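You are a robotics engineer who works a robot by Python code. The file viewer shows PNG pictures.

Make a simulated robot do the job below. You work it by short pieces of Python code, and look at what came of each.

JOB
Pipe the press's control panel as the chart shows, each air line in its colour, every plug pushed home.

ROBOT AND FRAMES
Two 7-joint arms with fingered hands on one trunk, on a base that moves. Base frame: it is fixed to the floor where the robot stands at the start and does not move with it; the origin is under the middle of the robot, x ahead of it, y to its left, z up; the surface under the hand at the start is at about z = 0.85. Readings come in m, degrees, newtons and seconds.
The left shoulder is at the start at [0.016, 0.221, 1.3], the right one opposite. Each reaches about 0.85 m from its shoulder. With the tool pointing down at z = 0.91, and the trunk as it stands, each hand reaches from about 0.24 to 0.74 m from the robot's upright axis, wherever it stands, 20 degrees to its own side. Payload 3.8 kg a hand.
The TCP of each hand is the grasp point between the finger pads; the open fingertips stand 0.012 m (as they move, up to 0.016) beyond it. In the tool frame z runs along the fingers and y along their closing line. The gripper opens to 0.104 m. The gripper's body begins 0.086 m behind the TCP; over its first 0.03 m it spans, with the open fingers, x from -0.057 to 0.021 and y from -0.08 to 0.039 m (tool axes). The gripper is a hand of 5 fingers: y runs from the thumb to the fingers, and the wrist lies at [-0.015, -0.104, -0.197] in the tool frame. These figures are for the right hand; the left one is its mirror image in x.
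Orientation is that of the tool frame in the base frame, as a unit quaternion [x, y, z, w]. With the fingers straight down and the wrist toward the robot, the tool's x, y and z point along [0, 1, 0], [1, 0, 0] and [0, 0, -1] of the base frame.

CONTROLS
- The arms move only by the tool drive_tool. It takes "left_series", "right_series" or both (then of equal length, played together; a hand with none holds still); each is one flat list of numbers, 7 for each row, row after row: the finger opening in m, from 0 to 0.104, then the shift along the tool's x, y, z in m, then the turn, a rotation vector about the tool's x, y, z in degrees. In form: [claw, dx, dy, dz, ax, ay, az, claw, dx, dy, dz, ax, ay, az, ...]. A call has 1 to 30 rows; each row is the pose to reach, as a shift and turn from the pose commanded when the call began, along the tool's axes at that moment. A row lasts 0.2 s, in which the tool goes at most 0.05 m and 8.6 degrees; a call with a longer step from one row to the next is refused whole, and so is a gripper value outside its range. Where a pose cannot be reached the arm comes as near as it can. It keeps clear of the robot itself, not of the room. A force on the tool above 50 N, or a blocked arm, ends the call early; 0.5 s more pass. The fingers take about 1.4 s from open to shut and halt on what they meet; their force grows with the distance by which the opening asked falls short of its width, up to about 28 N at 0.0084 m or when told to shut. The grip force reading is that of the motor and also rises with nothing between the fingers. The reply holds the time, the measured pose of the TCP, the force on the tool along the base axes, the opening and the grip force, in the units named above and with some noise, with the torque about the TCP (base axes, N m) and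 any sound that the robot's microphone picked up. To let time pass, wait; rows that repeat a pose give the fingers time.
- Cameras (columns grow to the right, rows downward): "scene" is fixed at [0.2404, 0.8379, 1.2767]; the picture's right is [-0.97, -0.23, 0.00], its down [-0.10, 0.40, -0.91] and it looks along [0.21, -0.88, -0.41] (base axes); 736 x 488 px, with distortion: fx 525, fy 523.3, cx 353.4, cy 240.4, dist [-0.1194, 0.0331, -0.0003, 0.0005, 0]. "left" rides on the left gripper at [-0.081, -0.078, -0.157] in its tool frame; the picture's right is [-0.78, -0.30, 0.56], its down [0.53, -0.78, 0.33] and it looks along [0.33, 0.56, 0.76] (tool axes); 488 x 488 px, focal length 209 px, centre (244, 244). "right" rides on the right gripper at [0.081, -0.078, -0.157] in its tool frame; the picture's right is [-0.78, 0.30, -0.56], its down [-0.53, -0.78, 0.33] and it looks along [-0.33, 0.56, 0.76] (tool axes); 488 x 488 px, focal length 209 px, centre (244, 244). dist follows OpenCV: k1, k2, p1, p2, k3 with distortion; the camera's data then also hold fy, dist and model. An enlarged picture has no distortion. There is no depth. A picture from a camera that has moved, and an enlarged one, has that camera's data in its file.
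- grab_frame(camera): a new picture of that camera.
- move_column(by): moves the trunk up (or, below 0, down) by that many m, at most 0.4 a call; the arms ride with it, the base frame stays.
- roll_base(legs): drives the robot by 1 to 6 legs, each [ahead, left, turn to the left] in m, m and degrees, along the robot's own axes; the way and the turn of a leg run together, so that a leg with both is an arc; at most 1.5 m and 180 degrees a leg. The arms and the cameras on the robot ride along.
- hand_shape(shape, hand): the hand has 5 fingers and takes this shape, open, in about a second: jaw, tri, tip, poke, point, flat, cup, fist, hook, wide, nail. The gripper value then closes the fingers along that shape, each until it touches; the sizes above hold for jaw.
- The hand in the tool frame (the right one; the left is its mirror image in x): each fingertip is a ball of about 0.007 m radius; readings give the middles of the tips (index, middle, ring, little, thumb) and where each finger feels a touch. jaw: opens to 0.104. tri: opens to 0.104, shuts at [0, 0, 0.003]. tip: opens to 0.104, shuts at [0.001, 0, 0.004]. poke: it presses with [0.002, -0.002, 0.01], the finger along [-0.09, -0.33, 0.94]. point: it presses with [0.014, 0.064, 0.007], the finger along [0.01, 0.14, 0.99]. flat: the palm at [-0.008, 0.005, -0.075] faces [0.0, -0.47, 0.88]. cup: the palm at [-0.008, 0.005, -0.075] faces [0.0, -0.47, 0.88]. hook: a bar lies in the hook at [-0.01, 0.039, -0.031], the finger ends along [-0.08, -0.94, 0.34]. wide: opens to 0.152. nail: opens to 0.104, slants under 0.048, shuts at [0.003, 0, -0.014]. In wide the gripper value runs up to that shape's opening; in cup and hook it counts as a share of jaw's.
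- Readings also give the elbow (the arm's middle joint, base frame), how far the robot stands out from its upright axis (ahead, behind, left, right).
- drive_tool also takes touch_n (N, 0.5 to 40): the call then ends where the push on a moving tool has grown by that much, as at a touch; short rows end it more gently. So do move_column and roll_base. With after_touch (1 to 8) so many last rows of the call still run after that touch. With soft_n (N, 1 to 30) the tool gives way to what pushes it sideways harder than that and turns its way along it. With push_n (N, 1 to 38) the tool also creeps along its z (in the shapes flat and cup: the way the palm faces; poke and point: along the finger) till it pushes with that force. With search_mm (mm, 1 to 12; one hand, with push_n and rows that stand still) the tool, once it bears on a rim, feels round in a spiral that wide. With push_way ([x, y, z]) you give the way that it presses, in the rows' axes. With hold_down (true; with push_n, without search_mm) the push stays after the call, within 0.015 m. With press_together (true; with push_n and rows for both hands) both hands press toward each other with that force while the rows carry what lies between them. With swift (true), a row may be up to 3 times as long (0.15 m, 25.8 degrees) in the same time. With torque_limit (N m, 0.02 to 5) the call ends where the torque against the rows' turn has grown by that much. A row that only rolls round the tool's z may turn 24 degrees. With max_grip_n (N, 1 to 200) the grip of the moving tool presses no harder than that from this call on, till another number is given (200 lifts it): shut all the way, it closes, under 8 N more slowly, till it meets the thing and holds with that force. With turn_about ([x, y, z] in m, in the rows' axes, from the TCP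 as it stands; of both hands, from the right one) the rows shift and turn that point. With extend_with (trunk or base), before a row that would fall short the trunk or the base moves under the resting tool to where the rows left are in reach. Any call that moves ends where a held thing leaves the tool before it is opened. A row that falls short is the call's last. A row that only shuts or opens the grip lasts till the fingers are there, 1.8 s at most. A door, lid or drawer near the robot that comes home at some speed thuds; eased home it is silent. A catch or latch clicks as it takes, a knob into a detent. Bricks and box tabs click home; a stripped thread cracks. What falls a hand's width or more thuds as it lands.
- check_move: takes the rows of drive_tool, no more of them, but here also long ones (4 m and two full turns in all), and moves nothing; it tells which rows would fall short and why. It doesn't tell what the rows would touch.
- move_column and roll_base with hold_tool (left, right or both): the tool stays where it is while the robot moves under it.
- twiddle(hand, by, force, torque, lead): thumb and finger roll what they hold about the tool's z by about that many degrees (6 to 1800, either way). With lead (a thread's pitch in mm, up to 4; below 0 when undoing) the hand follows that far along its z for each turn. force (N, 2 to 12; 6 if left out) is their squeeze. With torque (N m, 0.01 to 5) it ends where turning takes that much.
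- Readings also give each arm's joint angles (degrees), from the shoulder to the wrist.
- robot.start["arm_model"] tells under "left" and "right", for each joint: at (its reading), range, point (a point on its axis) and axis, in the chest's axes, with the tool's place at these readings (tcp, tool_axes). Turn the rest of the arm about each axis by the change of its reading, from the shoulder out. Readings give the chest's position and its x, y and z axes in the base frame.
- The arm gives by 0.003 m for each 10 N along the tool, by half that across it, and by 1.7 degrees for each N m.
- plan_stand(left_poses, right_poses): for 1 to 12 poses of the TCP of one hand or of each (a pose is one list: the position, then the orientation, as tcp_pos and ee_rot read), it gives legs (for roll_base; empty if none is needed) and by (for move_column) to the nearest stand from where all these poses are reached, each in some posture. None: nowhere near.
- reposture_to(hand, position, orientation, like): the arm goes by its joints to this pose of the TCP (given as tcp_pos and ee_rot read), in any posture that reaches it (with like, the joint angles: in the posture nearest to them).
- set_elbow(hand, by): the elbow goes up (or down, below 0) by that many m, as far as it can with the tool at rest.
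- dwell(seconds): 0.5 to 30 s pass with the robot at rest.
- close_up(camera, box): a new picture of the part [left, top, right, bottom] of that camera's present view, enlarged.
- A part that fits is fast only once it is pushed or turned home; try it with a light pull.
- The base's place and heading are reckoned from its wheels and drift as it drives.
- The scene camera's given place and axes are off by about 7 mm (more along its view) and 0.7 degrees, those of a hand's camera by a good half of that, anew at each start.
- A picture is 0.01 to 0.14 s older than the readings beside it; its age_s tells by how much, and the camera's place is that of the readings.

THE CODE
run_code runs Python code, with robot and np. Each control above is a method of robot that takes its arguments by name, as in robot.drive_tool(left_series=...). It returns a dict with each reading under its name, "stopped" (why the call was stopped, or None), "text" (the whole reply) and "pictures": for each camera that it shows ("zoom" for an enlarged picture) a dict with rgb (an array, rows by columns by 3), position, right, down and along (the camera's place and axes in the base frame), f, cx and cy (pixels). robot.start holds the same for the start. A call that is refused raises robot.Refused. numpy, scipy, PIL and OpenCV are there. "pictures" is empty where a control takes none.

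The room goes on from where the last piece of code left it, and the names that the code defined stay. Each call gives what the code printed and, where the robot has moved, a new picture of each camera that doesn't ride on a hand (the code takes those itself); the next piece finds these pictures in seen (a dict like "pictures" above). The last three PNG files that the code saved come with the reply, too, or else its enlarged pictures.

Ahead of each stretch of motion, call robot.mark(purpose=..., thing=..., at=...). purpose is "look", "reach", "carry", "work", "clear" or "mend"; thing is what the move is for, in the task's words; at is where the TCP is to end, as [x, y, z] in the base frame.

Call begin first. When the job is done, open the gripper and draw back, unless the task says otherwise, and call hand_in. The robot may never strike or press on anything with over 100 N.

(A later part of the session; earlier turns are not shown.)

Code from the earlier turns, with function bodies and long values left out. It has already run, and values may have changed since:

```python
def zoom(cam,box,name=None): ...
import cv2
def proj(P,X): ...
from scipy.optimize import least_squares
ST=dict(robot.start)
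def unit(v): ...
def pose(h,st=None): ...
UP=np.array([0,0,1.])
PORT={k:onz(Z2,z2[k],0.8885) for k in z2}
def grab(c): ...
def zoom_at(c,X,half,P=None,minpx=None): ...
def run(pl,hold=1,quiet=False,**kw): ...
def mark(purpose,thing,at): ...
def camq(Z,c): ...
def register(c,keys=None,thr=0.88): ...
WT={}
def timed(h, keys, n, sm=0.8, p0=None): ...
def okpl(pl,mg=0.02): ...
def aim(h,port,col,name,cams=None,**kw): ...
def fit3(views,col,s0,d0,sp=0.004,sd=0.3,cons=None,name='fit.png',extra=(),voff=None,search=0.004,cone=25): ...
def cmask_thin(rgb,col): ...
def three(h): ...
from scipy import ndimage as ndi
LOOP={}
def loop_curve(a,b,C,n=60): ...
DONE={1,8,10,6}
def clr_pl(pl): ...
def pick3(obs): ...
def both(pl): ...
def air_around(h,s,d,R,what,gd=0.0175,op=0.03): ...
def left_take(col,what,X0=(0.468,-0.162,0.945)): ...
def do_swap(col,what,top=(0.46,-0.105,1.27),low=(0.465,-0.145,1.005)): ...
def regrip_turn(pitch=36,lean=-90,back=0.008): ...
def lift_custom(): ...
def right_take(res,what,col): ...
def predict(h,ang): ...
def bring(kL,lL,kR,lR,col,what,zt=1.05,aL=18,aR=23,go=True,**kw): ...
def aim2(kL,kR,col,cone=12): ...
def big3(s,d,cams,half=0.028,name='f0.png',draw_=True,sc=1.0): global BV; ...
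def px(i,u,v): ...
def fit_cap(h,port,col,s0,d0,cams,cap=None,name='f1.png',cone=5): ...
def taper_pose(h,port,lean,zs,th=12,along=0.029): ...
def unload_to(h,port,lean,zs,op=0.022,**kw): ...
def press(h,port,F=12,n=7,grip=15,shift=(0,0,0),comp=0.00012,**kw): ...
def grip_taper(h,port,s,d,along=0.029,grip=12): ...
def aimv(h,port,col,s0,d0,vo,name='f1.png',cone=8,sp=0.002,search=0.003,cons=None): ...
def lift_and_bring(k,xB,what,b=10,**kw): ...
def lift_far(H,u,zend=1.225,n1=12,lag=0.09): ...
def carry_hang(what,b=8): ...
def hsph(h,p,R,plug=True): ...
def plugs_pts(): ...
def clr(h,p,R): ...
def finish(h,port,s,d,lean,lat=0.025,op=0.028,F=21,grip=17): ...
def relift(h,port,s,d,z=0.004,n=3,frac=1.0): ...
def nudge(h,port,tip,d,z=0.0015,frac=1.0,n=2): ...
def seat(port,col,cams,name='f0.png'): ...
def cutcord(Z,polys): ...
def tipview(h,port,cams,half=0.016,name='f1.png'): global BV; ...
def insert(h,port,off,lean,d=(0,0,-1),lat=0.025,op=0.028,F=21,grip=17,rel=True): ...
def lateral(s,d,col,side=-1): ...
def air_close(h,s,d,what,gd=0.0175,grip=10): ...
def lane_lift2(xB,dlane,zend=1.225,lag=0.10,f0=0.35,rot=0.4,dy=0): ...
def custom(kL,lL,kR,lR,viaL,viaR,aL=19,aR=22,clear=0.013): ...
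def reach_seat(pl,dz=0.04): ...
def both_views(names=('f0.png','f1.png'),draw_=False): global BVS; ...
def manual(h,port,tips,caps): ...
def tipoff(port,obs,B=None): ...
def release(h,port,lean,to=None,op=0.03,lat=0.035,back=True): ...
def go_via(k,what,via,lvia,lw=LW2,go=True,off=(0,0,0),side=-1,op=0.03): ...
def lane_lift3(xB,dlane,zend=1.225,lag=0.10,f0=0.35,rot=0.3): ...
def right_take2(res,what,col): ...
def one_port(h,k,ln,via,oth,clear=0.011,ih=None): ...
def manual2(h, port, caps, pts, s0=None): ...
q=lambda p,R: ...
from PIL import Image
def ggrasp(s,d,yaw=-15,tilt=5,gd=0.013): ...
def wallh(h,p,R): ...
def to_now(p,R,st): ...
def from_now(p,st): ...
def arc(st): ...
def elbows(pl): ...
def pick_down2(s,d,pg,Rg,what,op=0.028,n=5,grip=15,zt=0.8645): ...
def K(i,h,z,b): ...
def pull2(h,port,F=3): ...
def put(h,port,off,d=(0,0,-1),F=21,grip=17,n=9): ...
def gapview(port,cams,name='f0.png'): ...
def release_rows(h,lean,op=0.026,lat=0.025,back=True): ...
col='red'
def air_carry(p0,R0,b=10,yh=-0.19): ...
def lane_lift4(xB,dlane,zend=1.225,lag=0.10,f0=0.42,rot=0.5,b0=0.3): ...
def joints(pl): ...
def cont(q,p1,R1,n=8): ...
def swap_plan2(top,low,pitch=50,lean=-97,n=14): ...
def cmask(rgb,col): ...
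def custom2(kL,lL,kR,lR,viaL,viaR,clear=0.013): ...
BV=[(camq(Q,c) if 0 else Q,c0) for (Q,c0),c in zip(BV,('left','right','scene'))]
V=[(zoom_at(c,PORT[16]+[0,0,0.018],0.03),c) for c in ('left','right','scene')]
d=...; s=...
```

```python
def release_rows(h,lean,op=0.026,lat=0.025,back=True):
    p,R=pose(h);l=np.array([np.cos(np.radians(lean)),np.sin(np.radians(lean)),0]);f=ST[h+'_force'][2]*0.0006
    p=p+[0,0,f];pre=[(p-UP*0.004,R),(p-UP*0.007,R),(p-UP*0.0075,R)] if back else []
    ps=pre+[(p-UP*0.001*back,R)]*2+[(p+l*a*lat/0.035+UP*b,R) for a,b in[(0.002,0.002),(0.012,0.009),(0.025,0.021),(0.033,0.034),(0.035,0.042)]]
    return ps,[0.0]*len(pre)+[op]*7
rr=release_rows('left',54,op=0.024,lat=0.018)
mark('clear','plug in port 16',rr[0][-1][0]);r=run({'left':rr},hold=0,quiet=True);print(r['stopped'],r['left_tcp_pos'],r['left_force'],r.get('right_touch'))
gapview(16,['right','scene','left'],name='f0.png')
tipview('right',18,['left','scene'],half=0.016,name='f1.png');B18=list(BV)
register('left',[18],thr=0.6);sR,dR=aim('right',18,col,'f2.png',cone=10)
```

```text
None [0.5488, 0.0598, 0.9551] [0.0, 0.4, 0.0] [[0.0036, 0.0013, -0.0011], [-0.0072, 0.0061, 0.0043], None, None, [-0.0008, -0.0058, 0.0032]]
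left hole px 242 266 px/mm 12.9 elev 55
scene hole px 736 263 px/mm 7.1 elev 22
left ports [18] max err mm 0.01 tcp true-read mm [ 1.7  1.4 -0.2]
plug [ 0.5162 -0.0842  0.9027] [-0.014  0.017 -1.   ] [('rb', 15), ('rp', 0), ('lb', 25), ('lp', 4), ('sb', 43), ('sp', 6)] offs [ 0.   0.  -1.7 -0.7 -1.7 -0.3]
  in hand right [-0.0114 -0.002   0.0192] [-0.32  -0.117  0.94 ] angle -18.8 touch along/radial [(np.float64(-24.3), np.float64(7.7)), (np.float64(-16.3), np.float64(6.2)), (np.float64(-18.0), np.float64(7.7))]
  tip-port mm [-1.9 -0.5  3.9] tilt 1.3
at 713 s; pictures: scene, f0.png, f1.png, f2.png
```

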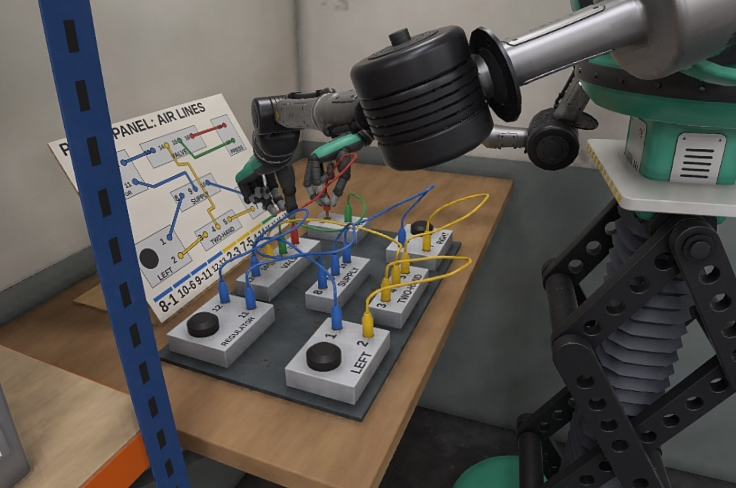

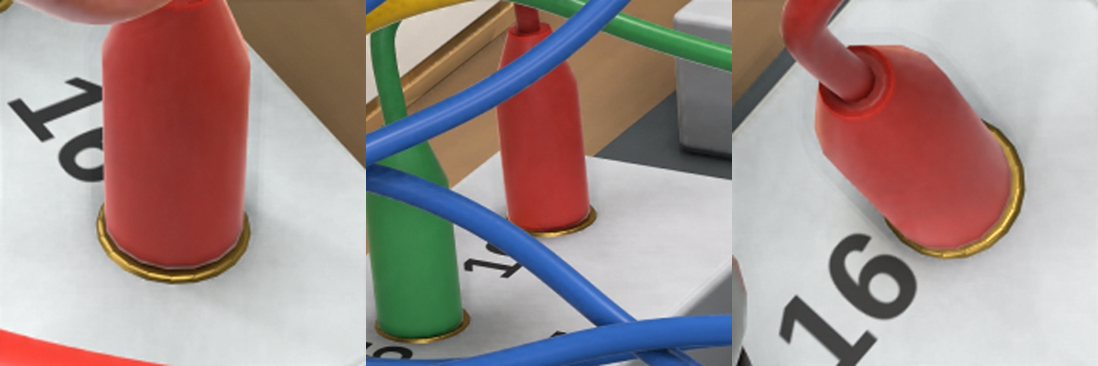

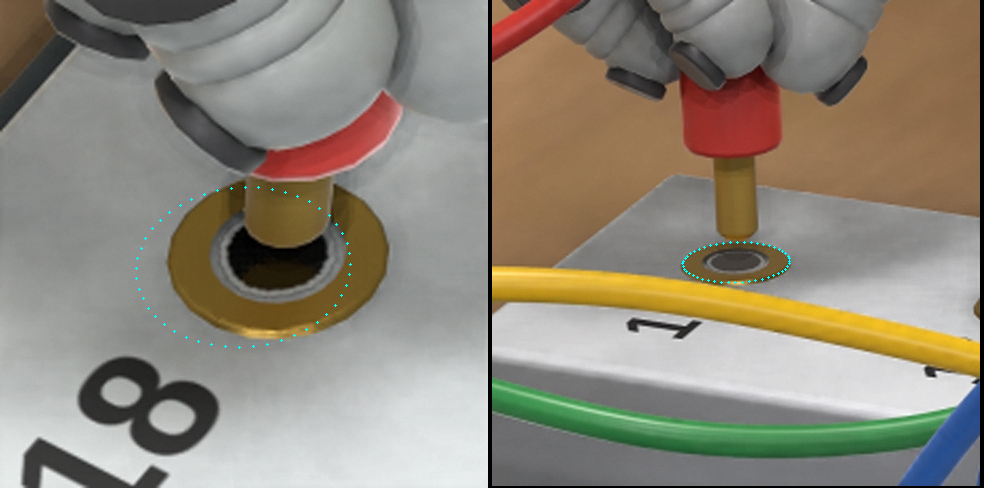

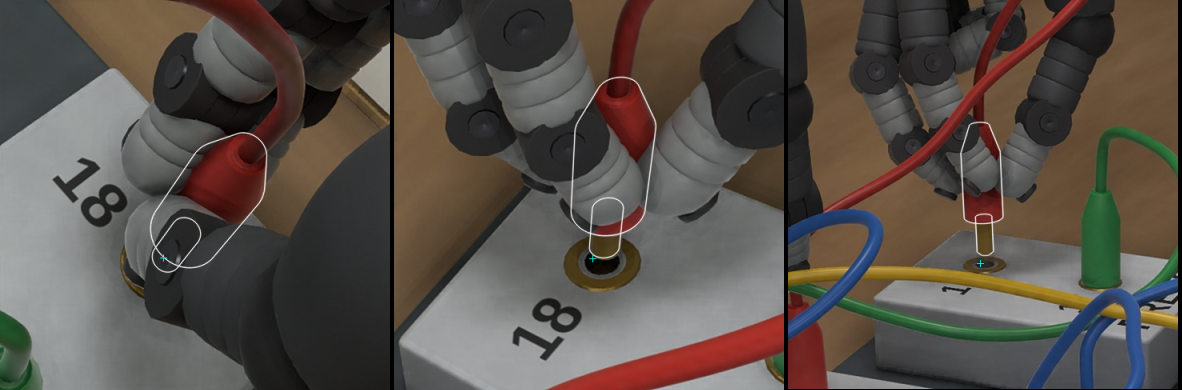

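```python
DONE.add(16)
o=tipoff(18,[(0,(289,217),(277,254)),(1,(737,231),(736,261))],B18)
ok=put('right',18,o,d=unit([-0.01,0.01,-1]),F=21,grip=17);print(ok)
gapview(18,['left','scene','right'])
```

```text
port 18 tip mm [-0.3 -0.5  4.4] err [0.15 0.15]
   above seat mm 5.9
   F [-0.4, -0.6, -0.8] stop True
   above seat mm -7.3
   F [0.2, -0.8, 16.8] snap [[0.0062, 0.0022, -0.0022], [-0.0069, 0.0072, 0.0039], None, None, [0.0031, -0.003, 0.0008]] 0.0057
True
at 717 s; pictures: scene, f0.png
```

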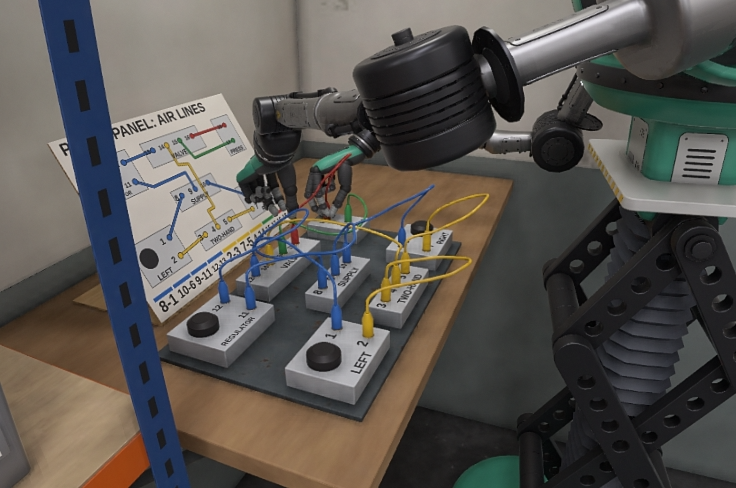

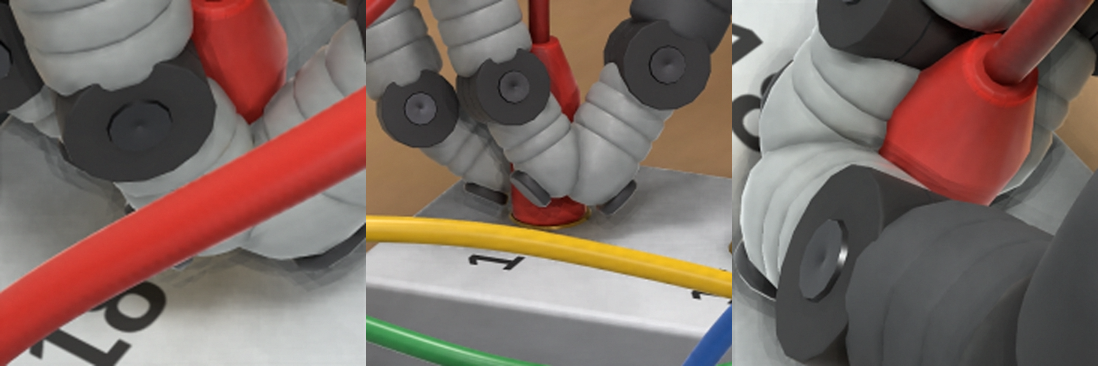

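```python
r=pull2('right',18,F=3);print(r.get('right_touch'))
gapview(18,['left','scene','right'])
```

```text
eased: F [1.0, -1.5, 6.5] rose mm 0.8
pull: F [0.1, 2.2, -1.4] [1.13, 0.13, -0.14] rose mm 4.9 stopped None None
[None, [-0.0084, 0.0073, 0.0043], None, None, [-0.0009, -0.0048, 0.0021]]
at 720 s; pictures: scene, f0.png
```

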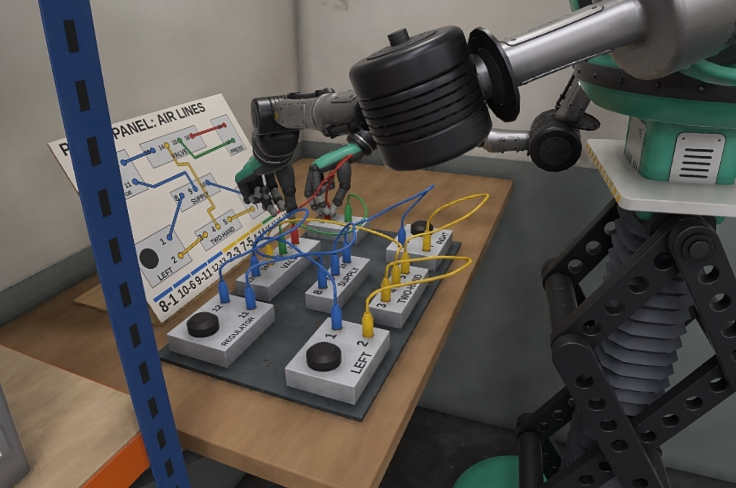

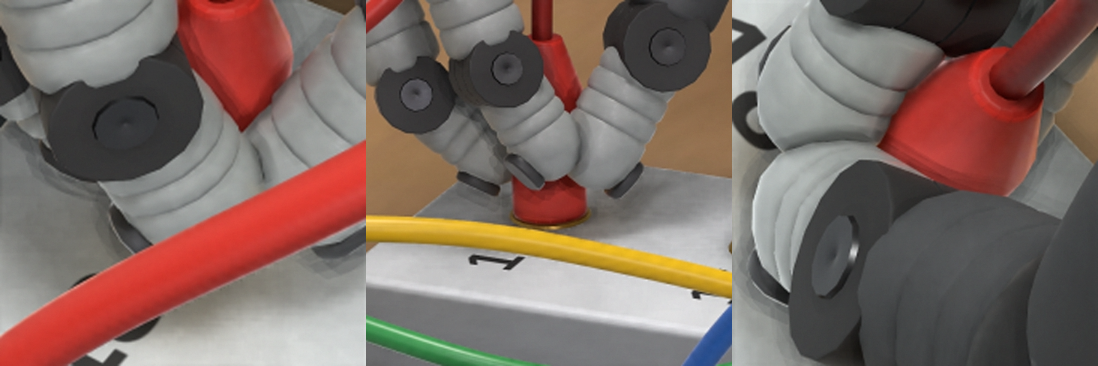

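```python
pt,Rt,_=taper_pose('right',18,-72,PORT[18][2]+0.0005,th=16,along=0.025);print(clr('right',pt,Rt))
WT['right']=(np.eye(3),np.array([0.0015,-0.001,0]))
r=unload_to('right',18,-72,PORT[18][2]+0.0005,th=16,op=0.022,along=0.025)
V=[(zoom_at(c,PORT[18]+[0,0,0.016],0.03),c) for c in ('right','left','scene')]
s,d=fit3(V,col,PORT[18]+[-0.0015,0.001,0.001],[0,0,-1.],sp=0.002,sd=0.06,search=0.003,cone=6,name='f1.png',voff={'right':0,'left':0.002,'scene':0.002})
gapview(18,['left','scene','right'])
```

```text
(0.019, 16, [0.474, -0.076, 0.926], 'plugs 0.018')
(0.104, 0, 8, 8)
t 722.0 stopped: None
  left [0.548, 0.0589, 0.9551] F [0.5, 0.5, 1.1] T [-0.01, 0.01, 0.01] open 0.0268 0.0 q [68.1, 22.8, -85.0, 73.8, 71.3, -41.2, 21.6] elb [0.2837, 0.4099, 1.2055]
  right [0.5135, -0.0839, 0.9124] F [-0.1, -0.8, 0.1] T [0.03, -0.01, -0.01] open 0.0208 0.0 q [15.3, 14.7, -3.4, 90.4, 38.9, -71.0, -11.3] elb [0.1096, -0.1849, 1.0445]
  extra {"left joints allow a turn about the tool's z of": [50.0, -100.0], "right joints allow a turn about the tool's z of": [150.0, -90.0]}
plug [ 0.517  -0.0834  0.8856] [-0.004  0.027 -1.   ] [('rb', 31), ('lb', 51), ('lp', 0), ('sb', 79), ('sp', 3)] offs [ 0.  -0.   2.1 -1.4 -0.9  0.1]
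at 722 s; pictures: scene, f1.png, f0.png
```

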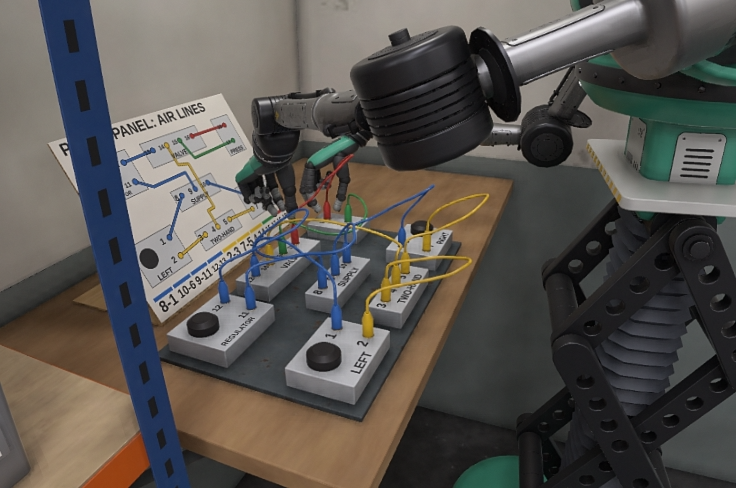

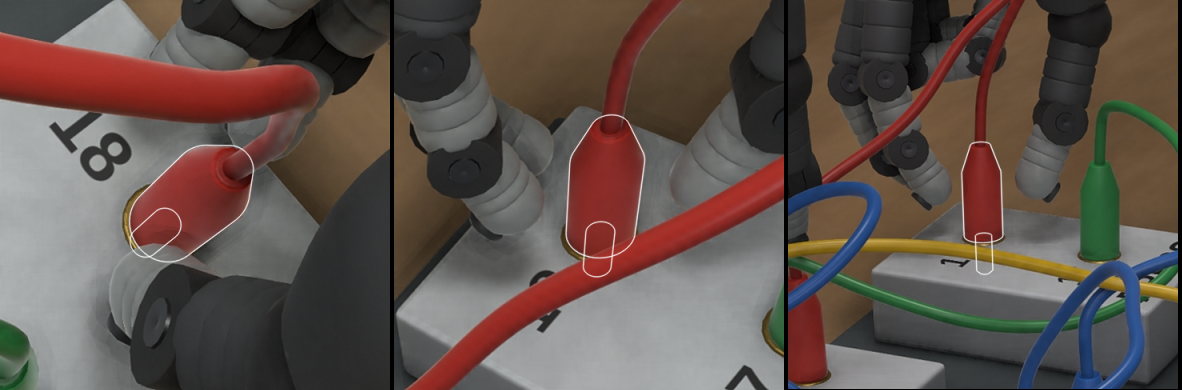

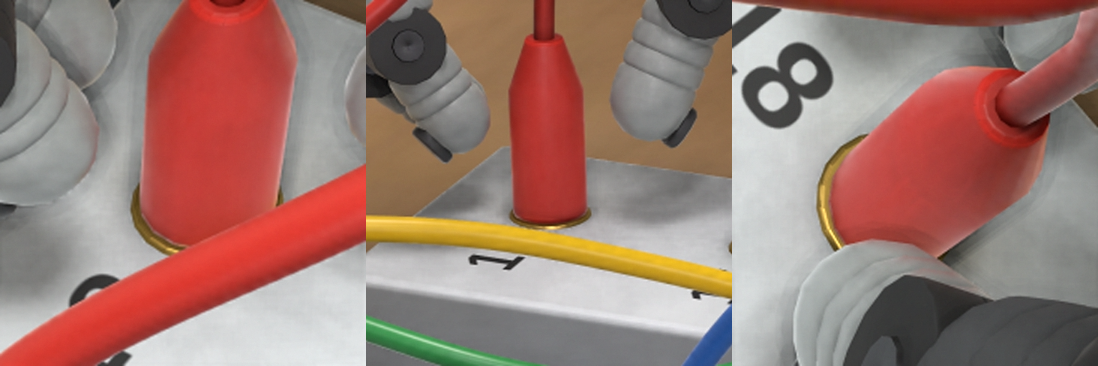

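```python
h='right';r=grip_taper(h,18,s+[0,-0.0007,0],d,along=0.025,grip=11)
if three(h):
    p1,R=pose(h);mark('work','light pull on plug in port 18',p1+[0,0,0.002])
    r=run({h:([(p1,R)]*5,[0.0]*5)},hold=0,quiet=True,push_n=3.3,push_way=[float(a) for a in R.T@UP])
    print('pull: F',r[h+'_force'],r.get(h+'_mean force'),'rose mm %.1f'%((pose(h)[0][2]-p1[2])*1e3),r['stopped'],r.get('heard'))
    gapview(18,['left','scene','right'],name='f0.png')
    if r[h+'_force'][2]<-2 and pose(h)[0][2]-p1[2]<0.004:
        r=press(h,18,F=14,n=5,grip=15,comp=0.0001);print(r.get('heard'))
        gapview(18,['left','scene','right'],name='f1.png')
```

```text
shift mm [ 3.4 -1.7 -2. ]
t 723.9 stopped: None
  left [0.5481, 0.0589, 0.9551] F [-0.3, -0.7, 0.8] T [-0.04, -0.03, 0.01] open 0.0268 0.0 q [68.1, 22.8, -85.0, 73.8, 71.3, -41.2, 21.6] elb [0.2837, 0.4099, 1.2055]
  right [0.5181, -0.0846, 0.9105] F [-0.4, -1.3, 0.3] T [-0.05, -0.01, 0.01] open 0.0024 7.4 q [16.0, 14.7, -3.4, 89.1, 39.1, -70.6, -11.9] elb [0.1144, -0.1866, 1.0492]
  extra {'left_mean force': [-0.18, -0.05, 0.25], 'right_mean force': [-0.47, 0.23, 0.17], 'right_touch': [[0.0076, 0.0039, 0.0033], [-0.004, 0.003, 0.0088], None, None, [0.0011, -0.0089, 0.0028]], "left joints allow a turn about the tool's z of": [50.0, -100.0], "right joints allow a turn about the tool's z of": [150.0, -80.0]}
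pull: F [1.0, -0.5, -2.9] [-0.43, 0.11, -2.52] rose mm 0.3 None None
t 726.2 stopped: None
  left [0.5474, 0.0591, 0.9538] F [-0.9, -0.5, 0.4] T [0.03, 0.01, -0.03] open 0.0268 0.1 q [68.0, 22.8, -85.1, 73.8, 71.3, -41.2, 21.6] elb [0.2837, 0.4099, 1.2055]
  right [0.5192, -0.0855, 0.9095] F [0.4, -1.9, 12.0] T [-0.05, 0.02, -0.03] open 0.0001 14.6 q [16.0, 14.8, -3.5, 88.8, 39.0, -70.0, -12.0] elb [0.1117, -0.1872, 1.0464]
  extra {'right_touch': [[0.0086, -0.0004, 0.002], [-0.0038, 0.0029, 0.011], None, None, [-0.0002, -0.0088, 0.0042]], "right joints allow a turn about the tool's z of": [150.0, -80.0]}
   above seat mm -0.3
None
at 726 s; pictures: scene, f0.png, f1.png
```

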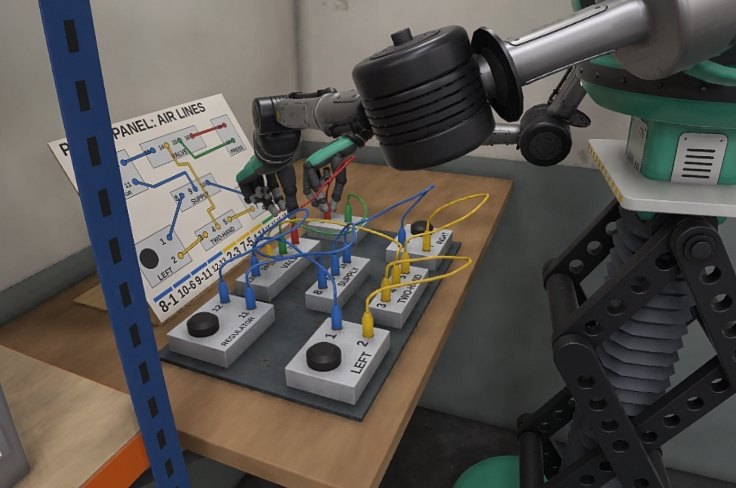

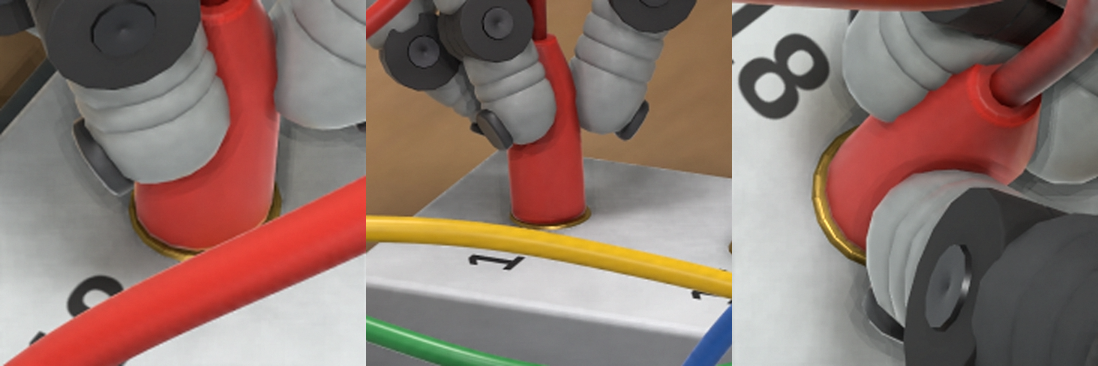

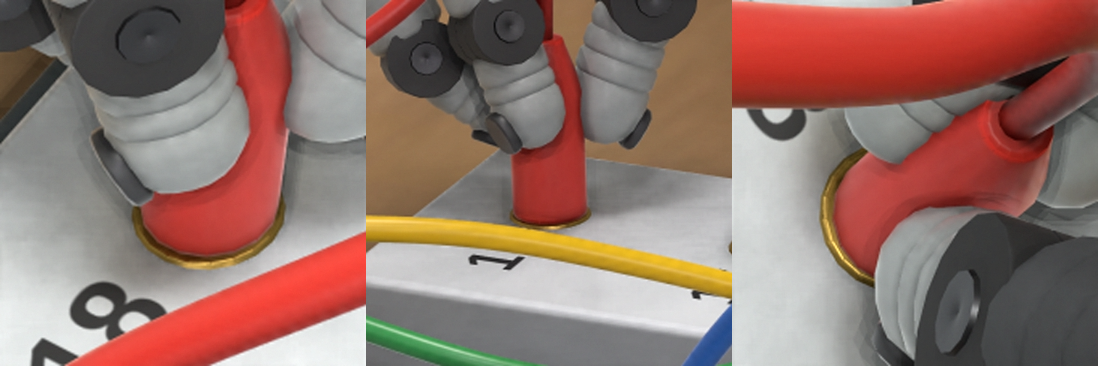

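```python
p,R=pose('right');l=np.array([np.cos(np.radians(-78)),np.sin(np.radians(-78)),0]);p=p+[0,0,ST['right_force'][2]*0.00055]
ps=[(p-UP*0.002,R),(p,R),(p,R)]+[(p+l*a+UP*b,R) for a,b in[(0.003,0.001),(0.013,0.005),(0.03,0.014),(0.052,0.028),(0.075,0.047),(0.095,0.067),(0.108,0.082),(0.112,0.088)]]
q_,Q_=pose('left');n=len(ps)
ll=timed('left',[(2,q_+[0,0,0.003],Q_,0.027),(6,q_+[-0.004,0.012,0.06],Q_,0.03),(n-1,q_+[-0.03,0.05,0.115],Q_,0.035),(n,q_+[-0.031,0.052,0.117],Q_,0.035)],n)
pl={'right':(ps,[0.0]+[0.028]*(n-1)),'left':ll};print(clr_pl(pl),[clr('left',*a)[0] for a in ll[0]])
if okpl(pl):
    mark('clear','plug in port 18',ps[-1][0]);r=run(pl,hold=0);DONE.add(18)
    for c in ('right','left'):
        P=grab(c);im=Image.fromarray(P['rgb']);im=im.resize((976,976),Image.LANCZOS);im.save('v_%s.png'%c)
```

```text
{'right': (0.021, 16, [0.474, -0.076, 0.926], 'plugs 0.021', 0), 'left': (0.007, 15, [0.539, 0.075, 0.94], 'plugs 0.029', 0)} [0.007, 0.011, 0.02, 0.033, 0.046, 0.053, 0.061, 0.064, 0.066, 0.07, 0.073]
gap (0.103, 0, 8, 8) steps {'right': (np.float64(0.03), np.float64(0.0)), 'left': (np.float64(0.018), np.float64(0.0))}
11 rows: every row is in reach
t 728.9 stopped: None
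  left [0.5172, 0.1118, 1.0691] F [0.2, 1.1, 0.4] T [0.0, 0.01, 0.01] open 0.036 0.1 q [76.2, 38.1, -80.2, 95.2, 75.5, -52.5, 27.1] elb [0.2647, 0.4819, 1.2548]
  right [0.5434, -0.1963, 0.9987] F [0.5, 0.7, -0.9] T [0.02, -0.05, -0.01] open 0.0272 0.0 q [27.2, 24.9, 3.8, 83.1, 49.5, -82.2, -17.0] elb [0.1513, -0.2395, 1.0877]
  extra {"left joints allow a turn about the tool's z of": [90.0, -150.0], "right joints allow a turn about the tool's z of": [150.0, -60.0]}
at 729 s; pictures: scene, v_right.png, v_left.png
```

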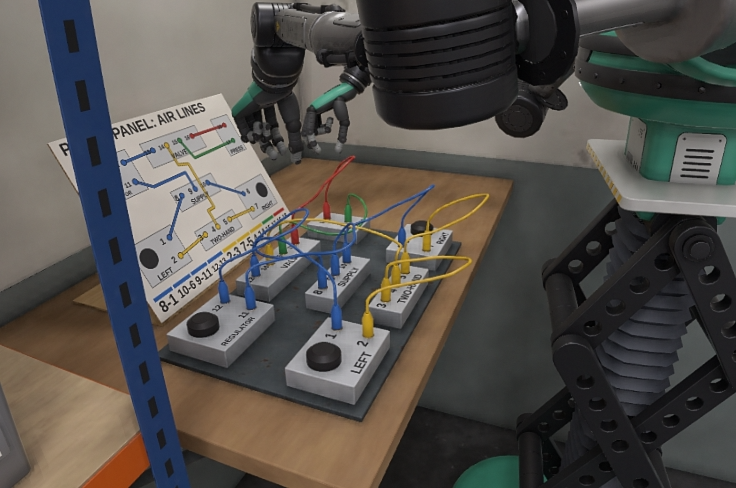

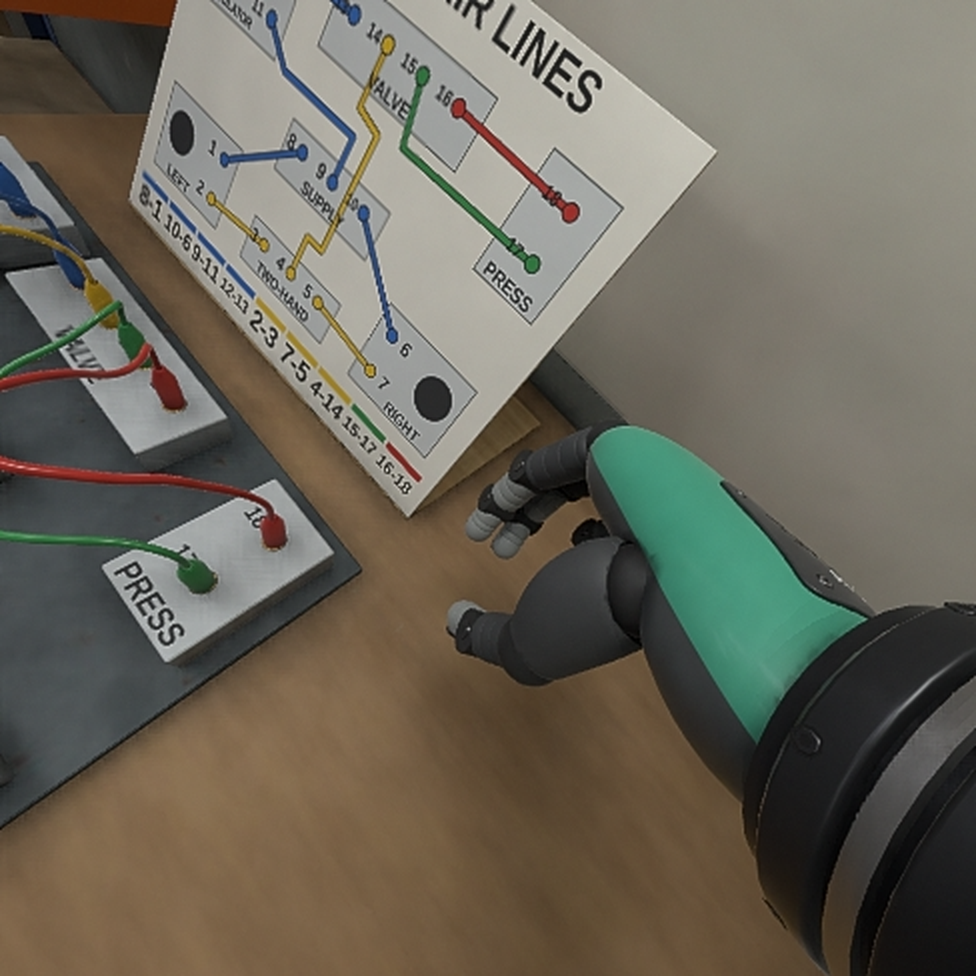

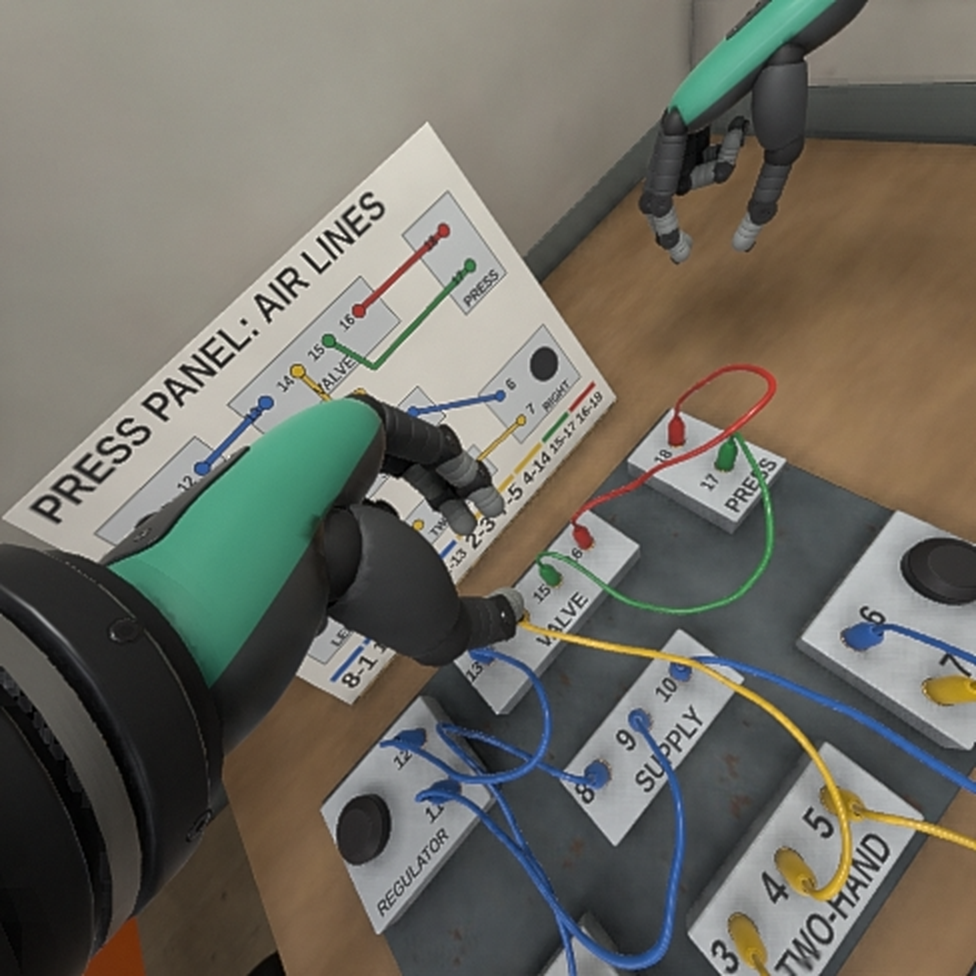

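```python
PC={k:'blue' for k in (1,6,8,9,10,11,12,13)};PC.update({k:'yellow' for k in (2,3,4,5,7,14)});PC.update({15:'green',17:'green',16:'red',18:'red'})
ims=[];res={}
for k in range(1,19):
    Z=zoom_at('scene',PORT[k]+[0,0,0.012],0.026,minpx=10);Q=camq(Z,'scene')
    ppm=Q['f']/((PORT[k]-Q['position'])@Q['along']);u,v=proj(Q,PORT[k]+[0,0,0.004]);w=0.016*ppm
    M=np.array([[w/120,0,u-w],[0,w/120,v-w]]);im=cv2.warpAffine(Z['rgb'],M,(240,240),flags=cv2.INTER_LINEAR|cv2.WARP_INVERSE_MAP)
    im=np.clip(im.astype(float)*1.35,0,255).astype(np.uint8);cv2.putText(im,str(k),(5,22),0,0.7,(255,0,255),2);ims.append(im)
    import io,contextlib
    with contextlib.redirect_stdout(io.StringIO()):
        s,d=fit3([(Z,'scene')],PC[k],PORT[k]+[0,0,0.0005],[0,0,-1.],sp=0.002,sd=0.04,search=0.002,cone=4,name=None,voff={'scene':0.0001},cons=lambda s,d:(s-PORT[k])[:2]/0.0003)
    res[k]=round((s[2]-PORT[k][2])*1e3,1)
print(res)
Image.fromarray(np.vstack([np.hstack(ims[i:i+6]) for i in (0,6,12)])).save('f0.png')
Z=zoom('scene',[150,130,510,369]);im=Image.fromarray(Z['rgb']);im.resize((1472,976),Image.LANCZOS).save('f1.png')
```

```text
{1: np.float64(1.0), 2: np.float64(-0.6), 3: np.float64(0.3), 4: np.float64(1.3), 5: np.float64(0.3), 6: np.float64(0.1), 7: np.float64(0.8), 8: np.float64(1.2), 9: np.float64(0.7), 10: np.float64(0.6), 11: np.float64(0.6), 12: np.float64(0.4), 13: np.float64(0.5), 14: np.float64(0.5), 15: np.float64(0.2), 16: np.float64(0.4), 17: np.float64(0.2), 18: np.float64(0.3)}
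at 729 s; pictures: f0.png, f1.png
```

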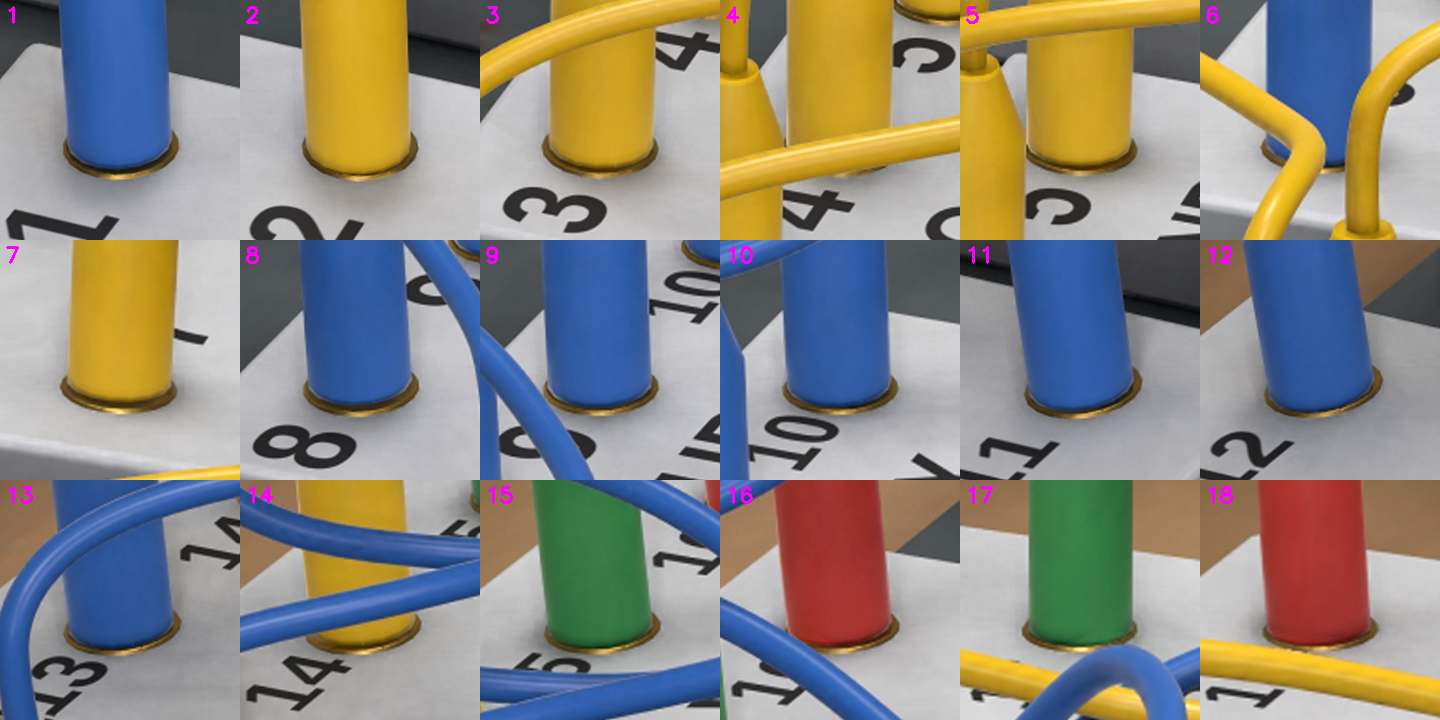

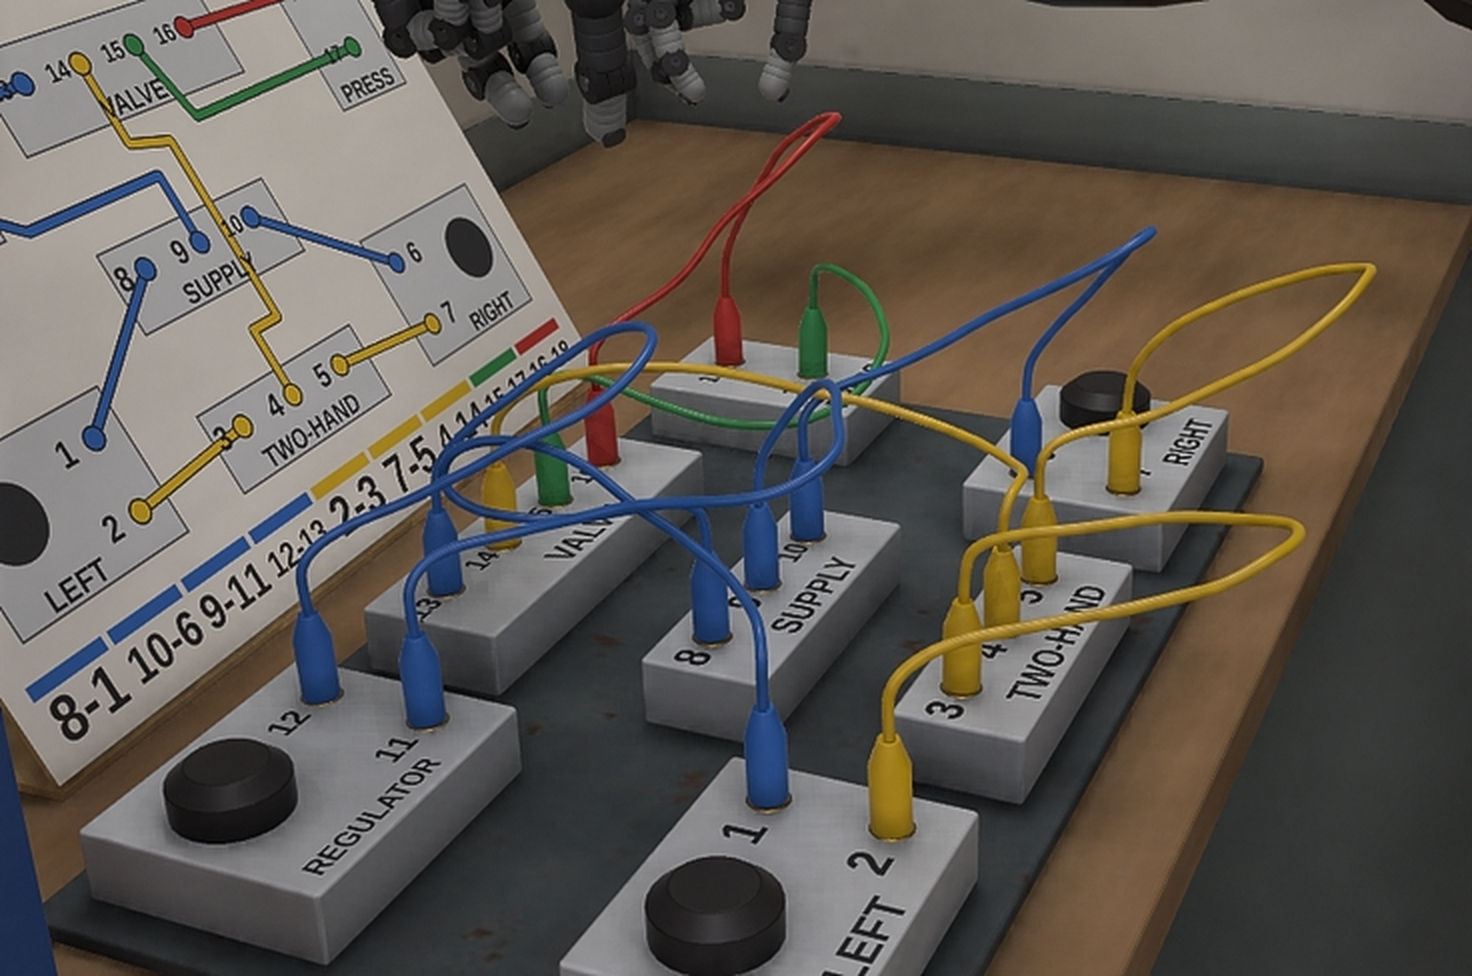

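```python
res2={};ims=[]
for k in range(1,19):
    V=[(zoom_at(c,PORT[k]+[0,0,0.014],0.028,minpx=10),c) for c in ('scene','left','right')]
    with contextlib.redirect_stdout(io.StringIO()):
        s,d=fit3(V,PC[k],PORT[k]+[0,0,0.0005],[0,0,-1.],sp=0.002,sd=0.04,search=0.003,cone=4,name=None,voff={'scene':0.0001,'left':0.003,'right':0.003},cons=lambda s,d:(s-PORT[k])[:2]/0.0003)
    res2[k]=(float(round((s[2]-PORT[k][2])*1e3,1)),(d[:2]*57).round(1).tolist(),sum(v[0] is not None for v in V))
print(res2)
V=[camq(grab(c),c) for c in('left','scene')]
for j,Q in enumerate(V):
    im=cv2.resize(np.ascontiguousarray(Q['rgb']),None,fx=2,fy=2,interpolation=cv2.INTER_CUBIC)
    for X in LOOP.values():
        for uv in proj(Q,X)*2: cv2.circle(im,(int(uv[0]),int(uv[1])),1,(255,255,255),-1)
    Image.fromarray(im if j==0 else im[250:850,300:1100]).save('f%d.png'%j)
gapview(4,['scene','left'],name='f2.png')
```

```text
{1: (0.9, [-1.0, -0.3], 1), 2: (-0.6, [-1.9, -0.4], 1), 3: (0.2, [0.9, 0.9], 2), 4: (1.9, [-0.6, 0.5], 2), 5: (0.2, [-0.4, 0.9], 2), 6: (0.2, [-0.7, -0.4], 2), 7: (0.7, [-0.2, 2.0], 2), 8: (1.1, [-0.4, -0.5], 2), 9: (0.4, [-1.1, 2.3], 2), 10: (0.6, [-0.8, -0.5], 2), 11: (0.5, [-1.1, -0.9], 2), 12: (0.4, [-0.2, -1.7], 3), 13: (0.4, [0.0, -0.5], 3), 14: (-0.1, [-0.4, 1.3], 3), 15: (0.2, [-1.1, -0.8], 3), 16: (0.4, [-1.2, -0.8], 3), 17: (0.1, [1.2, 0.6], 3), 18: (0.2, [-1.4, -0.2], 3)}
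at 729 s; pictures: f0.png, f1.png, f2.png
```

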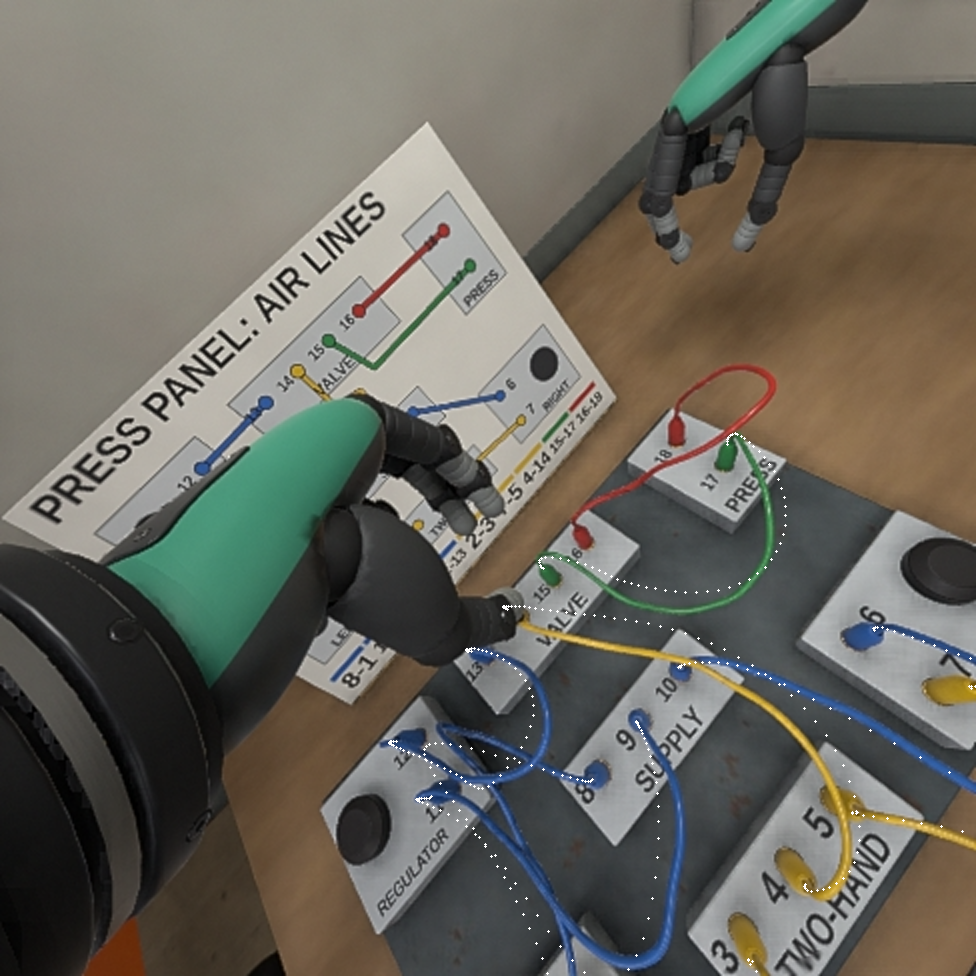

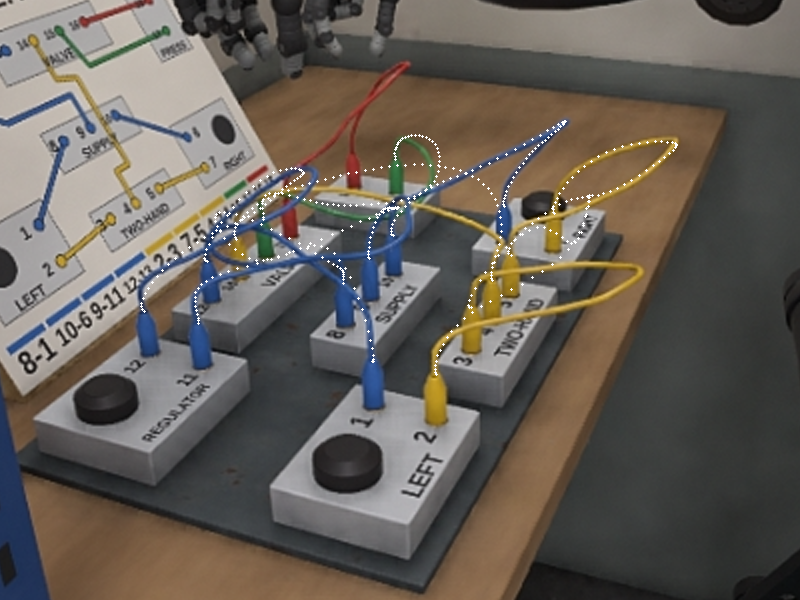

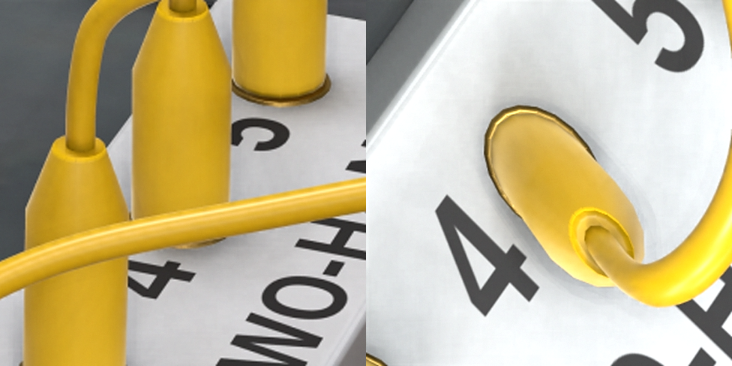

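```python
VV=[camq(grab(c),c) for c in('left','scene','right')]
def refit(a,b,col,C0,V=VV,L=0.312,prior=0.03):
    C0=np.array(C0,float);D=[(Q,ndi.distance_transform_edt(cmask_thin(Q['rgb'],col)==0)) for Q in V]
    def res(x,sc):
        C=x.reshape(-1,3);X=loop_curve(a,b,C);r=[]
        for Q,dt in D:
            uv=proj(Q,X)-0.5;H,W=dt.shape;ins=(uv[:,0]>0)&(uv[:,0]<W-1)&(uv[:,1]>0)&(uv[:,1]<H-1)
            e=ndi.map_coordinates(dt,[uv[:,1],uv[:,0]],order=1,mode='nearest')*((X-Q['position'])@Q['along'])/Q['f']*ins
            r.append(np.sqrt(np.log1p((e/sc)**2))*sc/0.003)
        ln=np.linalg.norm(np.diff(X,axis=0),axis=1).sum()
        return np.r_[np.concatenate(r),(C-C0).ravel()/prior,(ln-L)/0.005]
    x=C0.ravel()
    for sc in(0.012,0.004): o=least_squares(res,x,args=(sc,),x_scale=0.01,diff_step=1e-3);x=o.x
    LOOP[(a,b)]=loop_curve(a,b,x.reshape(-1,3));print((a,b),'cost %.1f'%o.cost,x.reshape(-1,3).round(3).tolist())
def ctl(k,n=6):
    X=LOOP[k];t=np.r_[0,np.cumsum(np.linalg.norm(np.diff(X,axis=0),axis=1))];g=np.linspace(0.1,0.9,n)*t[-1]
    return np.stack([np.interp(g,t,X[:,i]) for i in range(3)],1)
OLD={k:v.copy() for k,v in LOOP.items()}
for k,c in (((1,8),'blue'),((11,9),'blue'),((12,13),'blue'),((10,6),'blue'),((5,7),'yellow'),((4,14),'yellow'),((2,3),'yellow')):
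    refit(k[0],k[1],c,ctl(k),V=VV[:2])
refit(16,18,'red',[(0.535,0.025,0.942),(0.51,-0.01,0.96),(0.48,-0.03,0.99),(0.455,-0.06,1.015),(0.475,-0.08,1.0),(0.51,-0.085,0.955)])
def showloops():
    V=[camq(grab(c),c) for c in('left','scene')]
    for j,Q in enumerate(V):
        im=cv2.resize(np.ascontiguousarray(Q['rgb']),None,fx=2,fy=2,interpolation=cv2.INTER_CUBIC)
        for X in LOOP.values():
            for uv in proj(Q,X)*2: cv2.circle(im,(int(uv[0]),int(uv[1])),1,(255,255,255),-1)
        Image.fromarray(im if j==0 else im[250:850,300:1100]).save('f%d.png'%j)
showloops()
```

```text
(1, 8) cost 4.7 [[0.407, 0.265, 0.938], [0.443, 0.23, 0.964], [0.479, 0.23, 0.955], [0.526, 0.23, 0.96], [0.527, 0.204, 0.969], [0.466, 0.19, 0.943]]
(11, 9) cost 3.5 [[0.529, 0.252, 0.939], [0.487, 0.231, 0.953], [0.43, 0.228, 0.967], [0.402, 0.212, 0.996], [0.403, 0.169, 0.987], [0.427, 0.141, 0.96]]
(12, 13) cost 6.6 [[0.569, 0.247, 0.944], [0.544, 0.231, 0.956], [0.494, 0.205, 1.001], [0.473, 0.166, 1.002], [0.516, 0.149, 0.979], [0.55, 0.163, 0.947]]
(10, 6) cost 11.0 [[0.42, 0.083, 0.947], [0.383, 0.074, 0.966], [0.337, 0.082, 0.996], [0.304, 0.072, 1.013], [0.322, 0.032, 0.989], [0.339, 0.027, 0.978]]
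(5, 7) cost 16.7 [[0.324, 0.101, 0.945], [0.279, 0.088, 0.957], [0.235, 0.065, 0.979], [0.218, 0.024, 0.99], [0.256, 0.024, 0.98], [0.3, 0.021, 0.951]]
(4, 14) cost 155.6 [[0.339, 0.131, 0.938], [0.343, 0.119, 0.932], [0.361, 0.094, 0.927], [0.521, 0.123, 0.961], [0.518, 0.125, 0.959], [0.515, 0.125, 0.961]]
(2, 3) cost 17.6 [[0.347, 0.287, 0.949], [0.313, 0.265, 0.974], [0.281, 0.221, 1.008], [0.265, 0.196, 1.006], [0.309, 0.198, 0.988], [0.338, 0.201, 0.931]]
(16, 18) cost 15.8 [[0.535, 0.029, 0.945], [0.514, 0.011, 0.962], [0.464, -0.024, 1.013], [0.454, -0.052, 1.016], [0.468, -0.073, 1.012], [0.506, -0.081, 0.966]]
at 729 s; pictures: f0.png, f1.png
```

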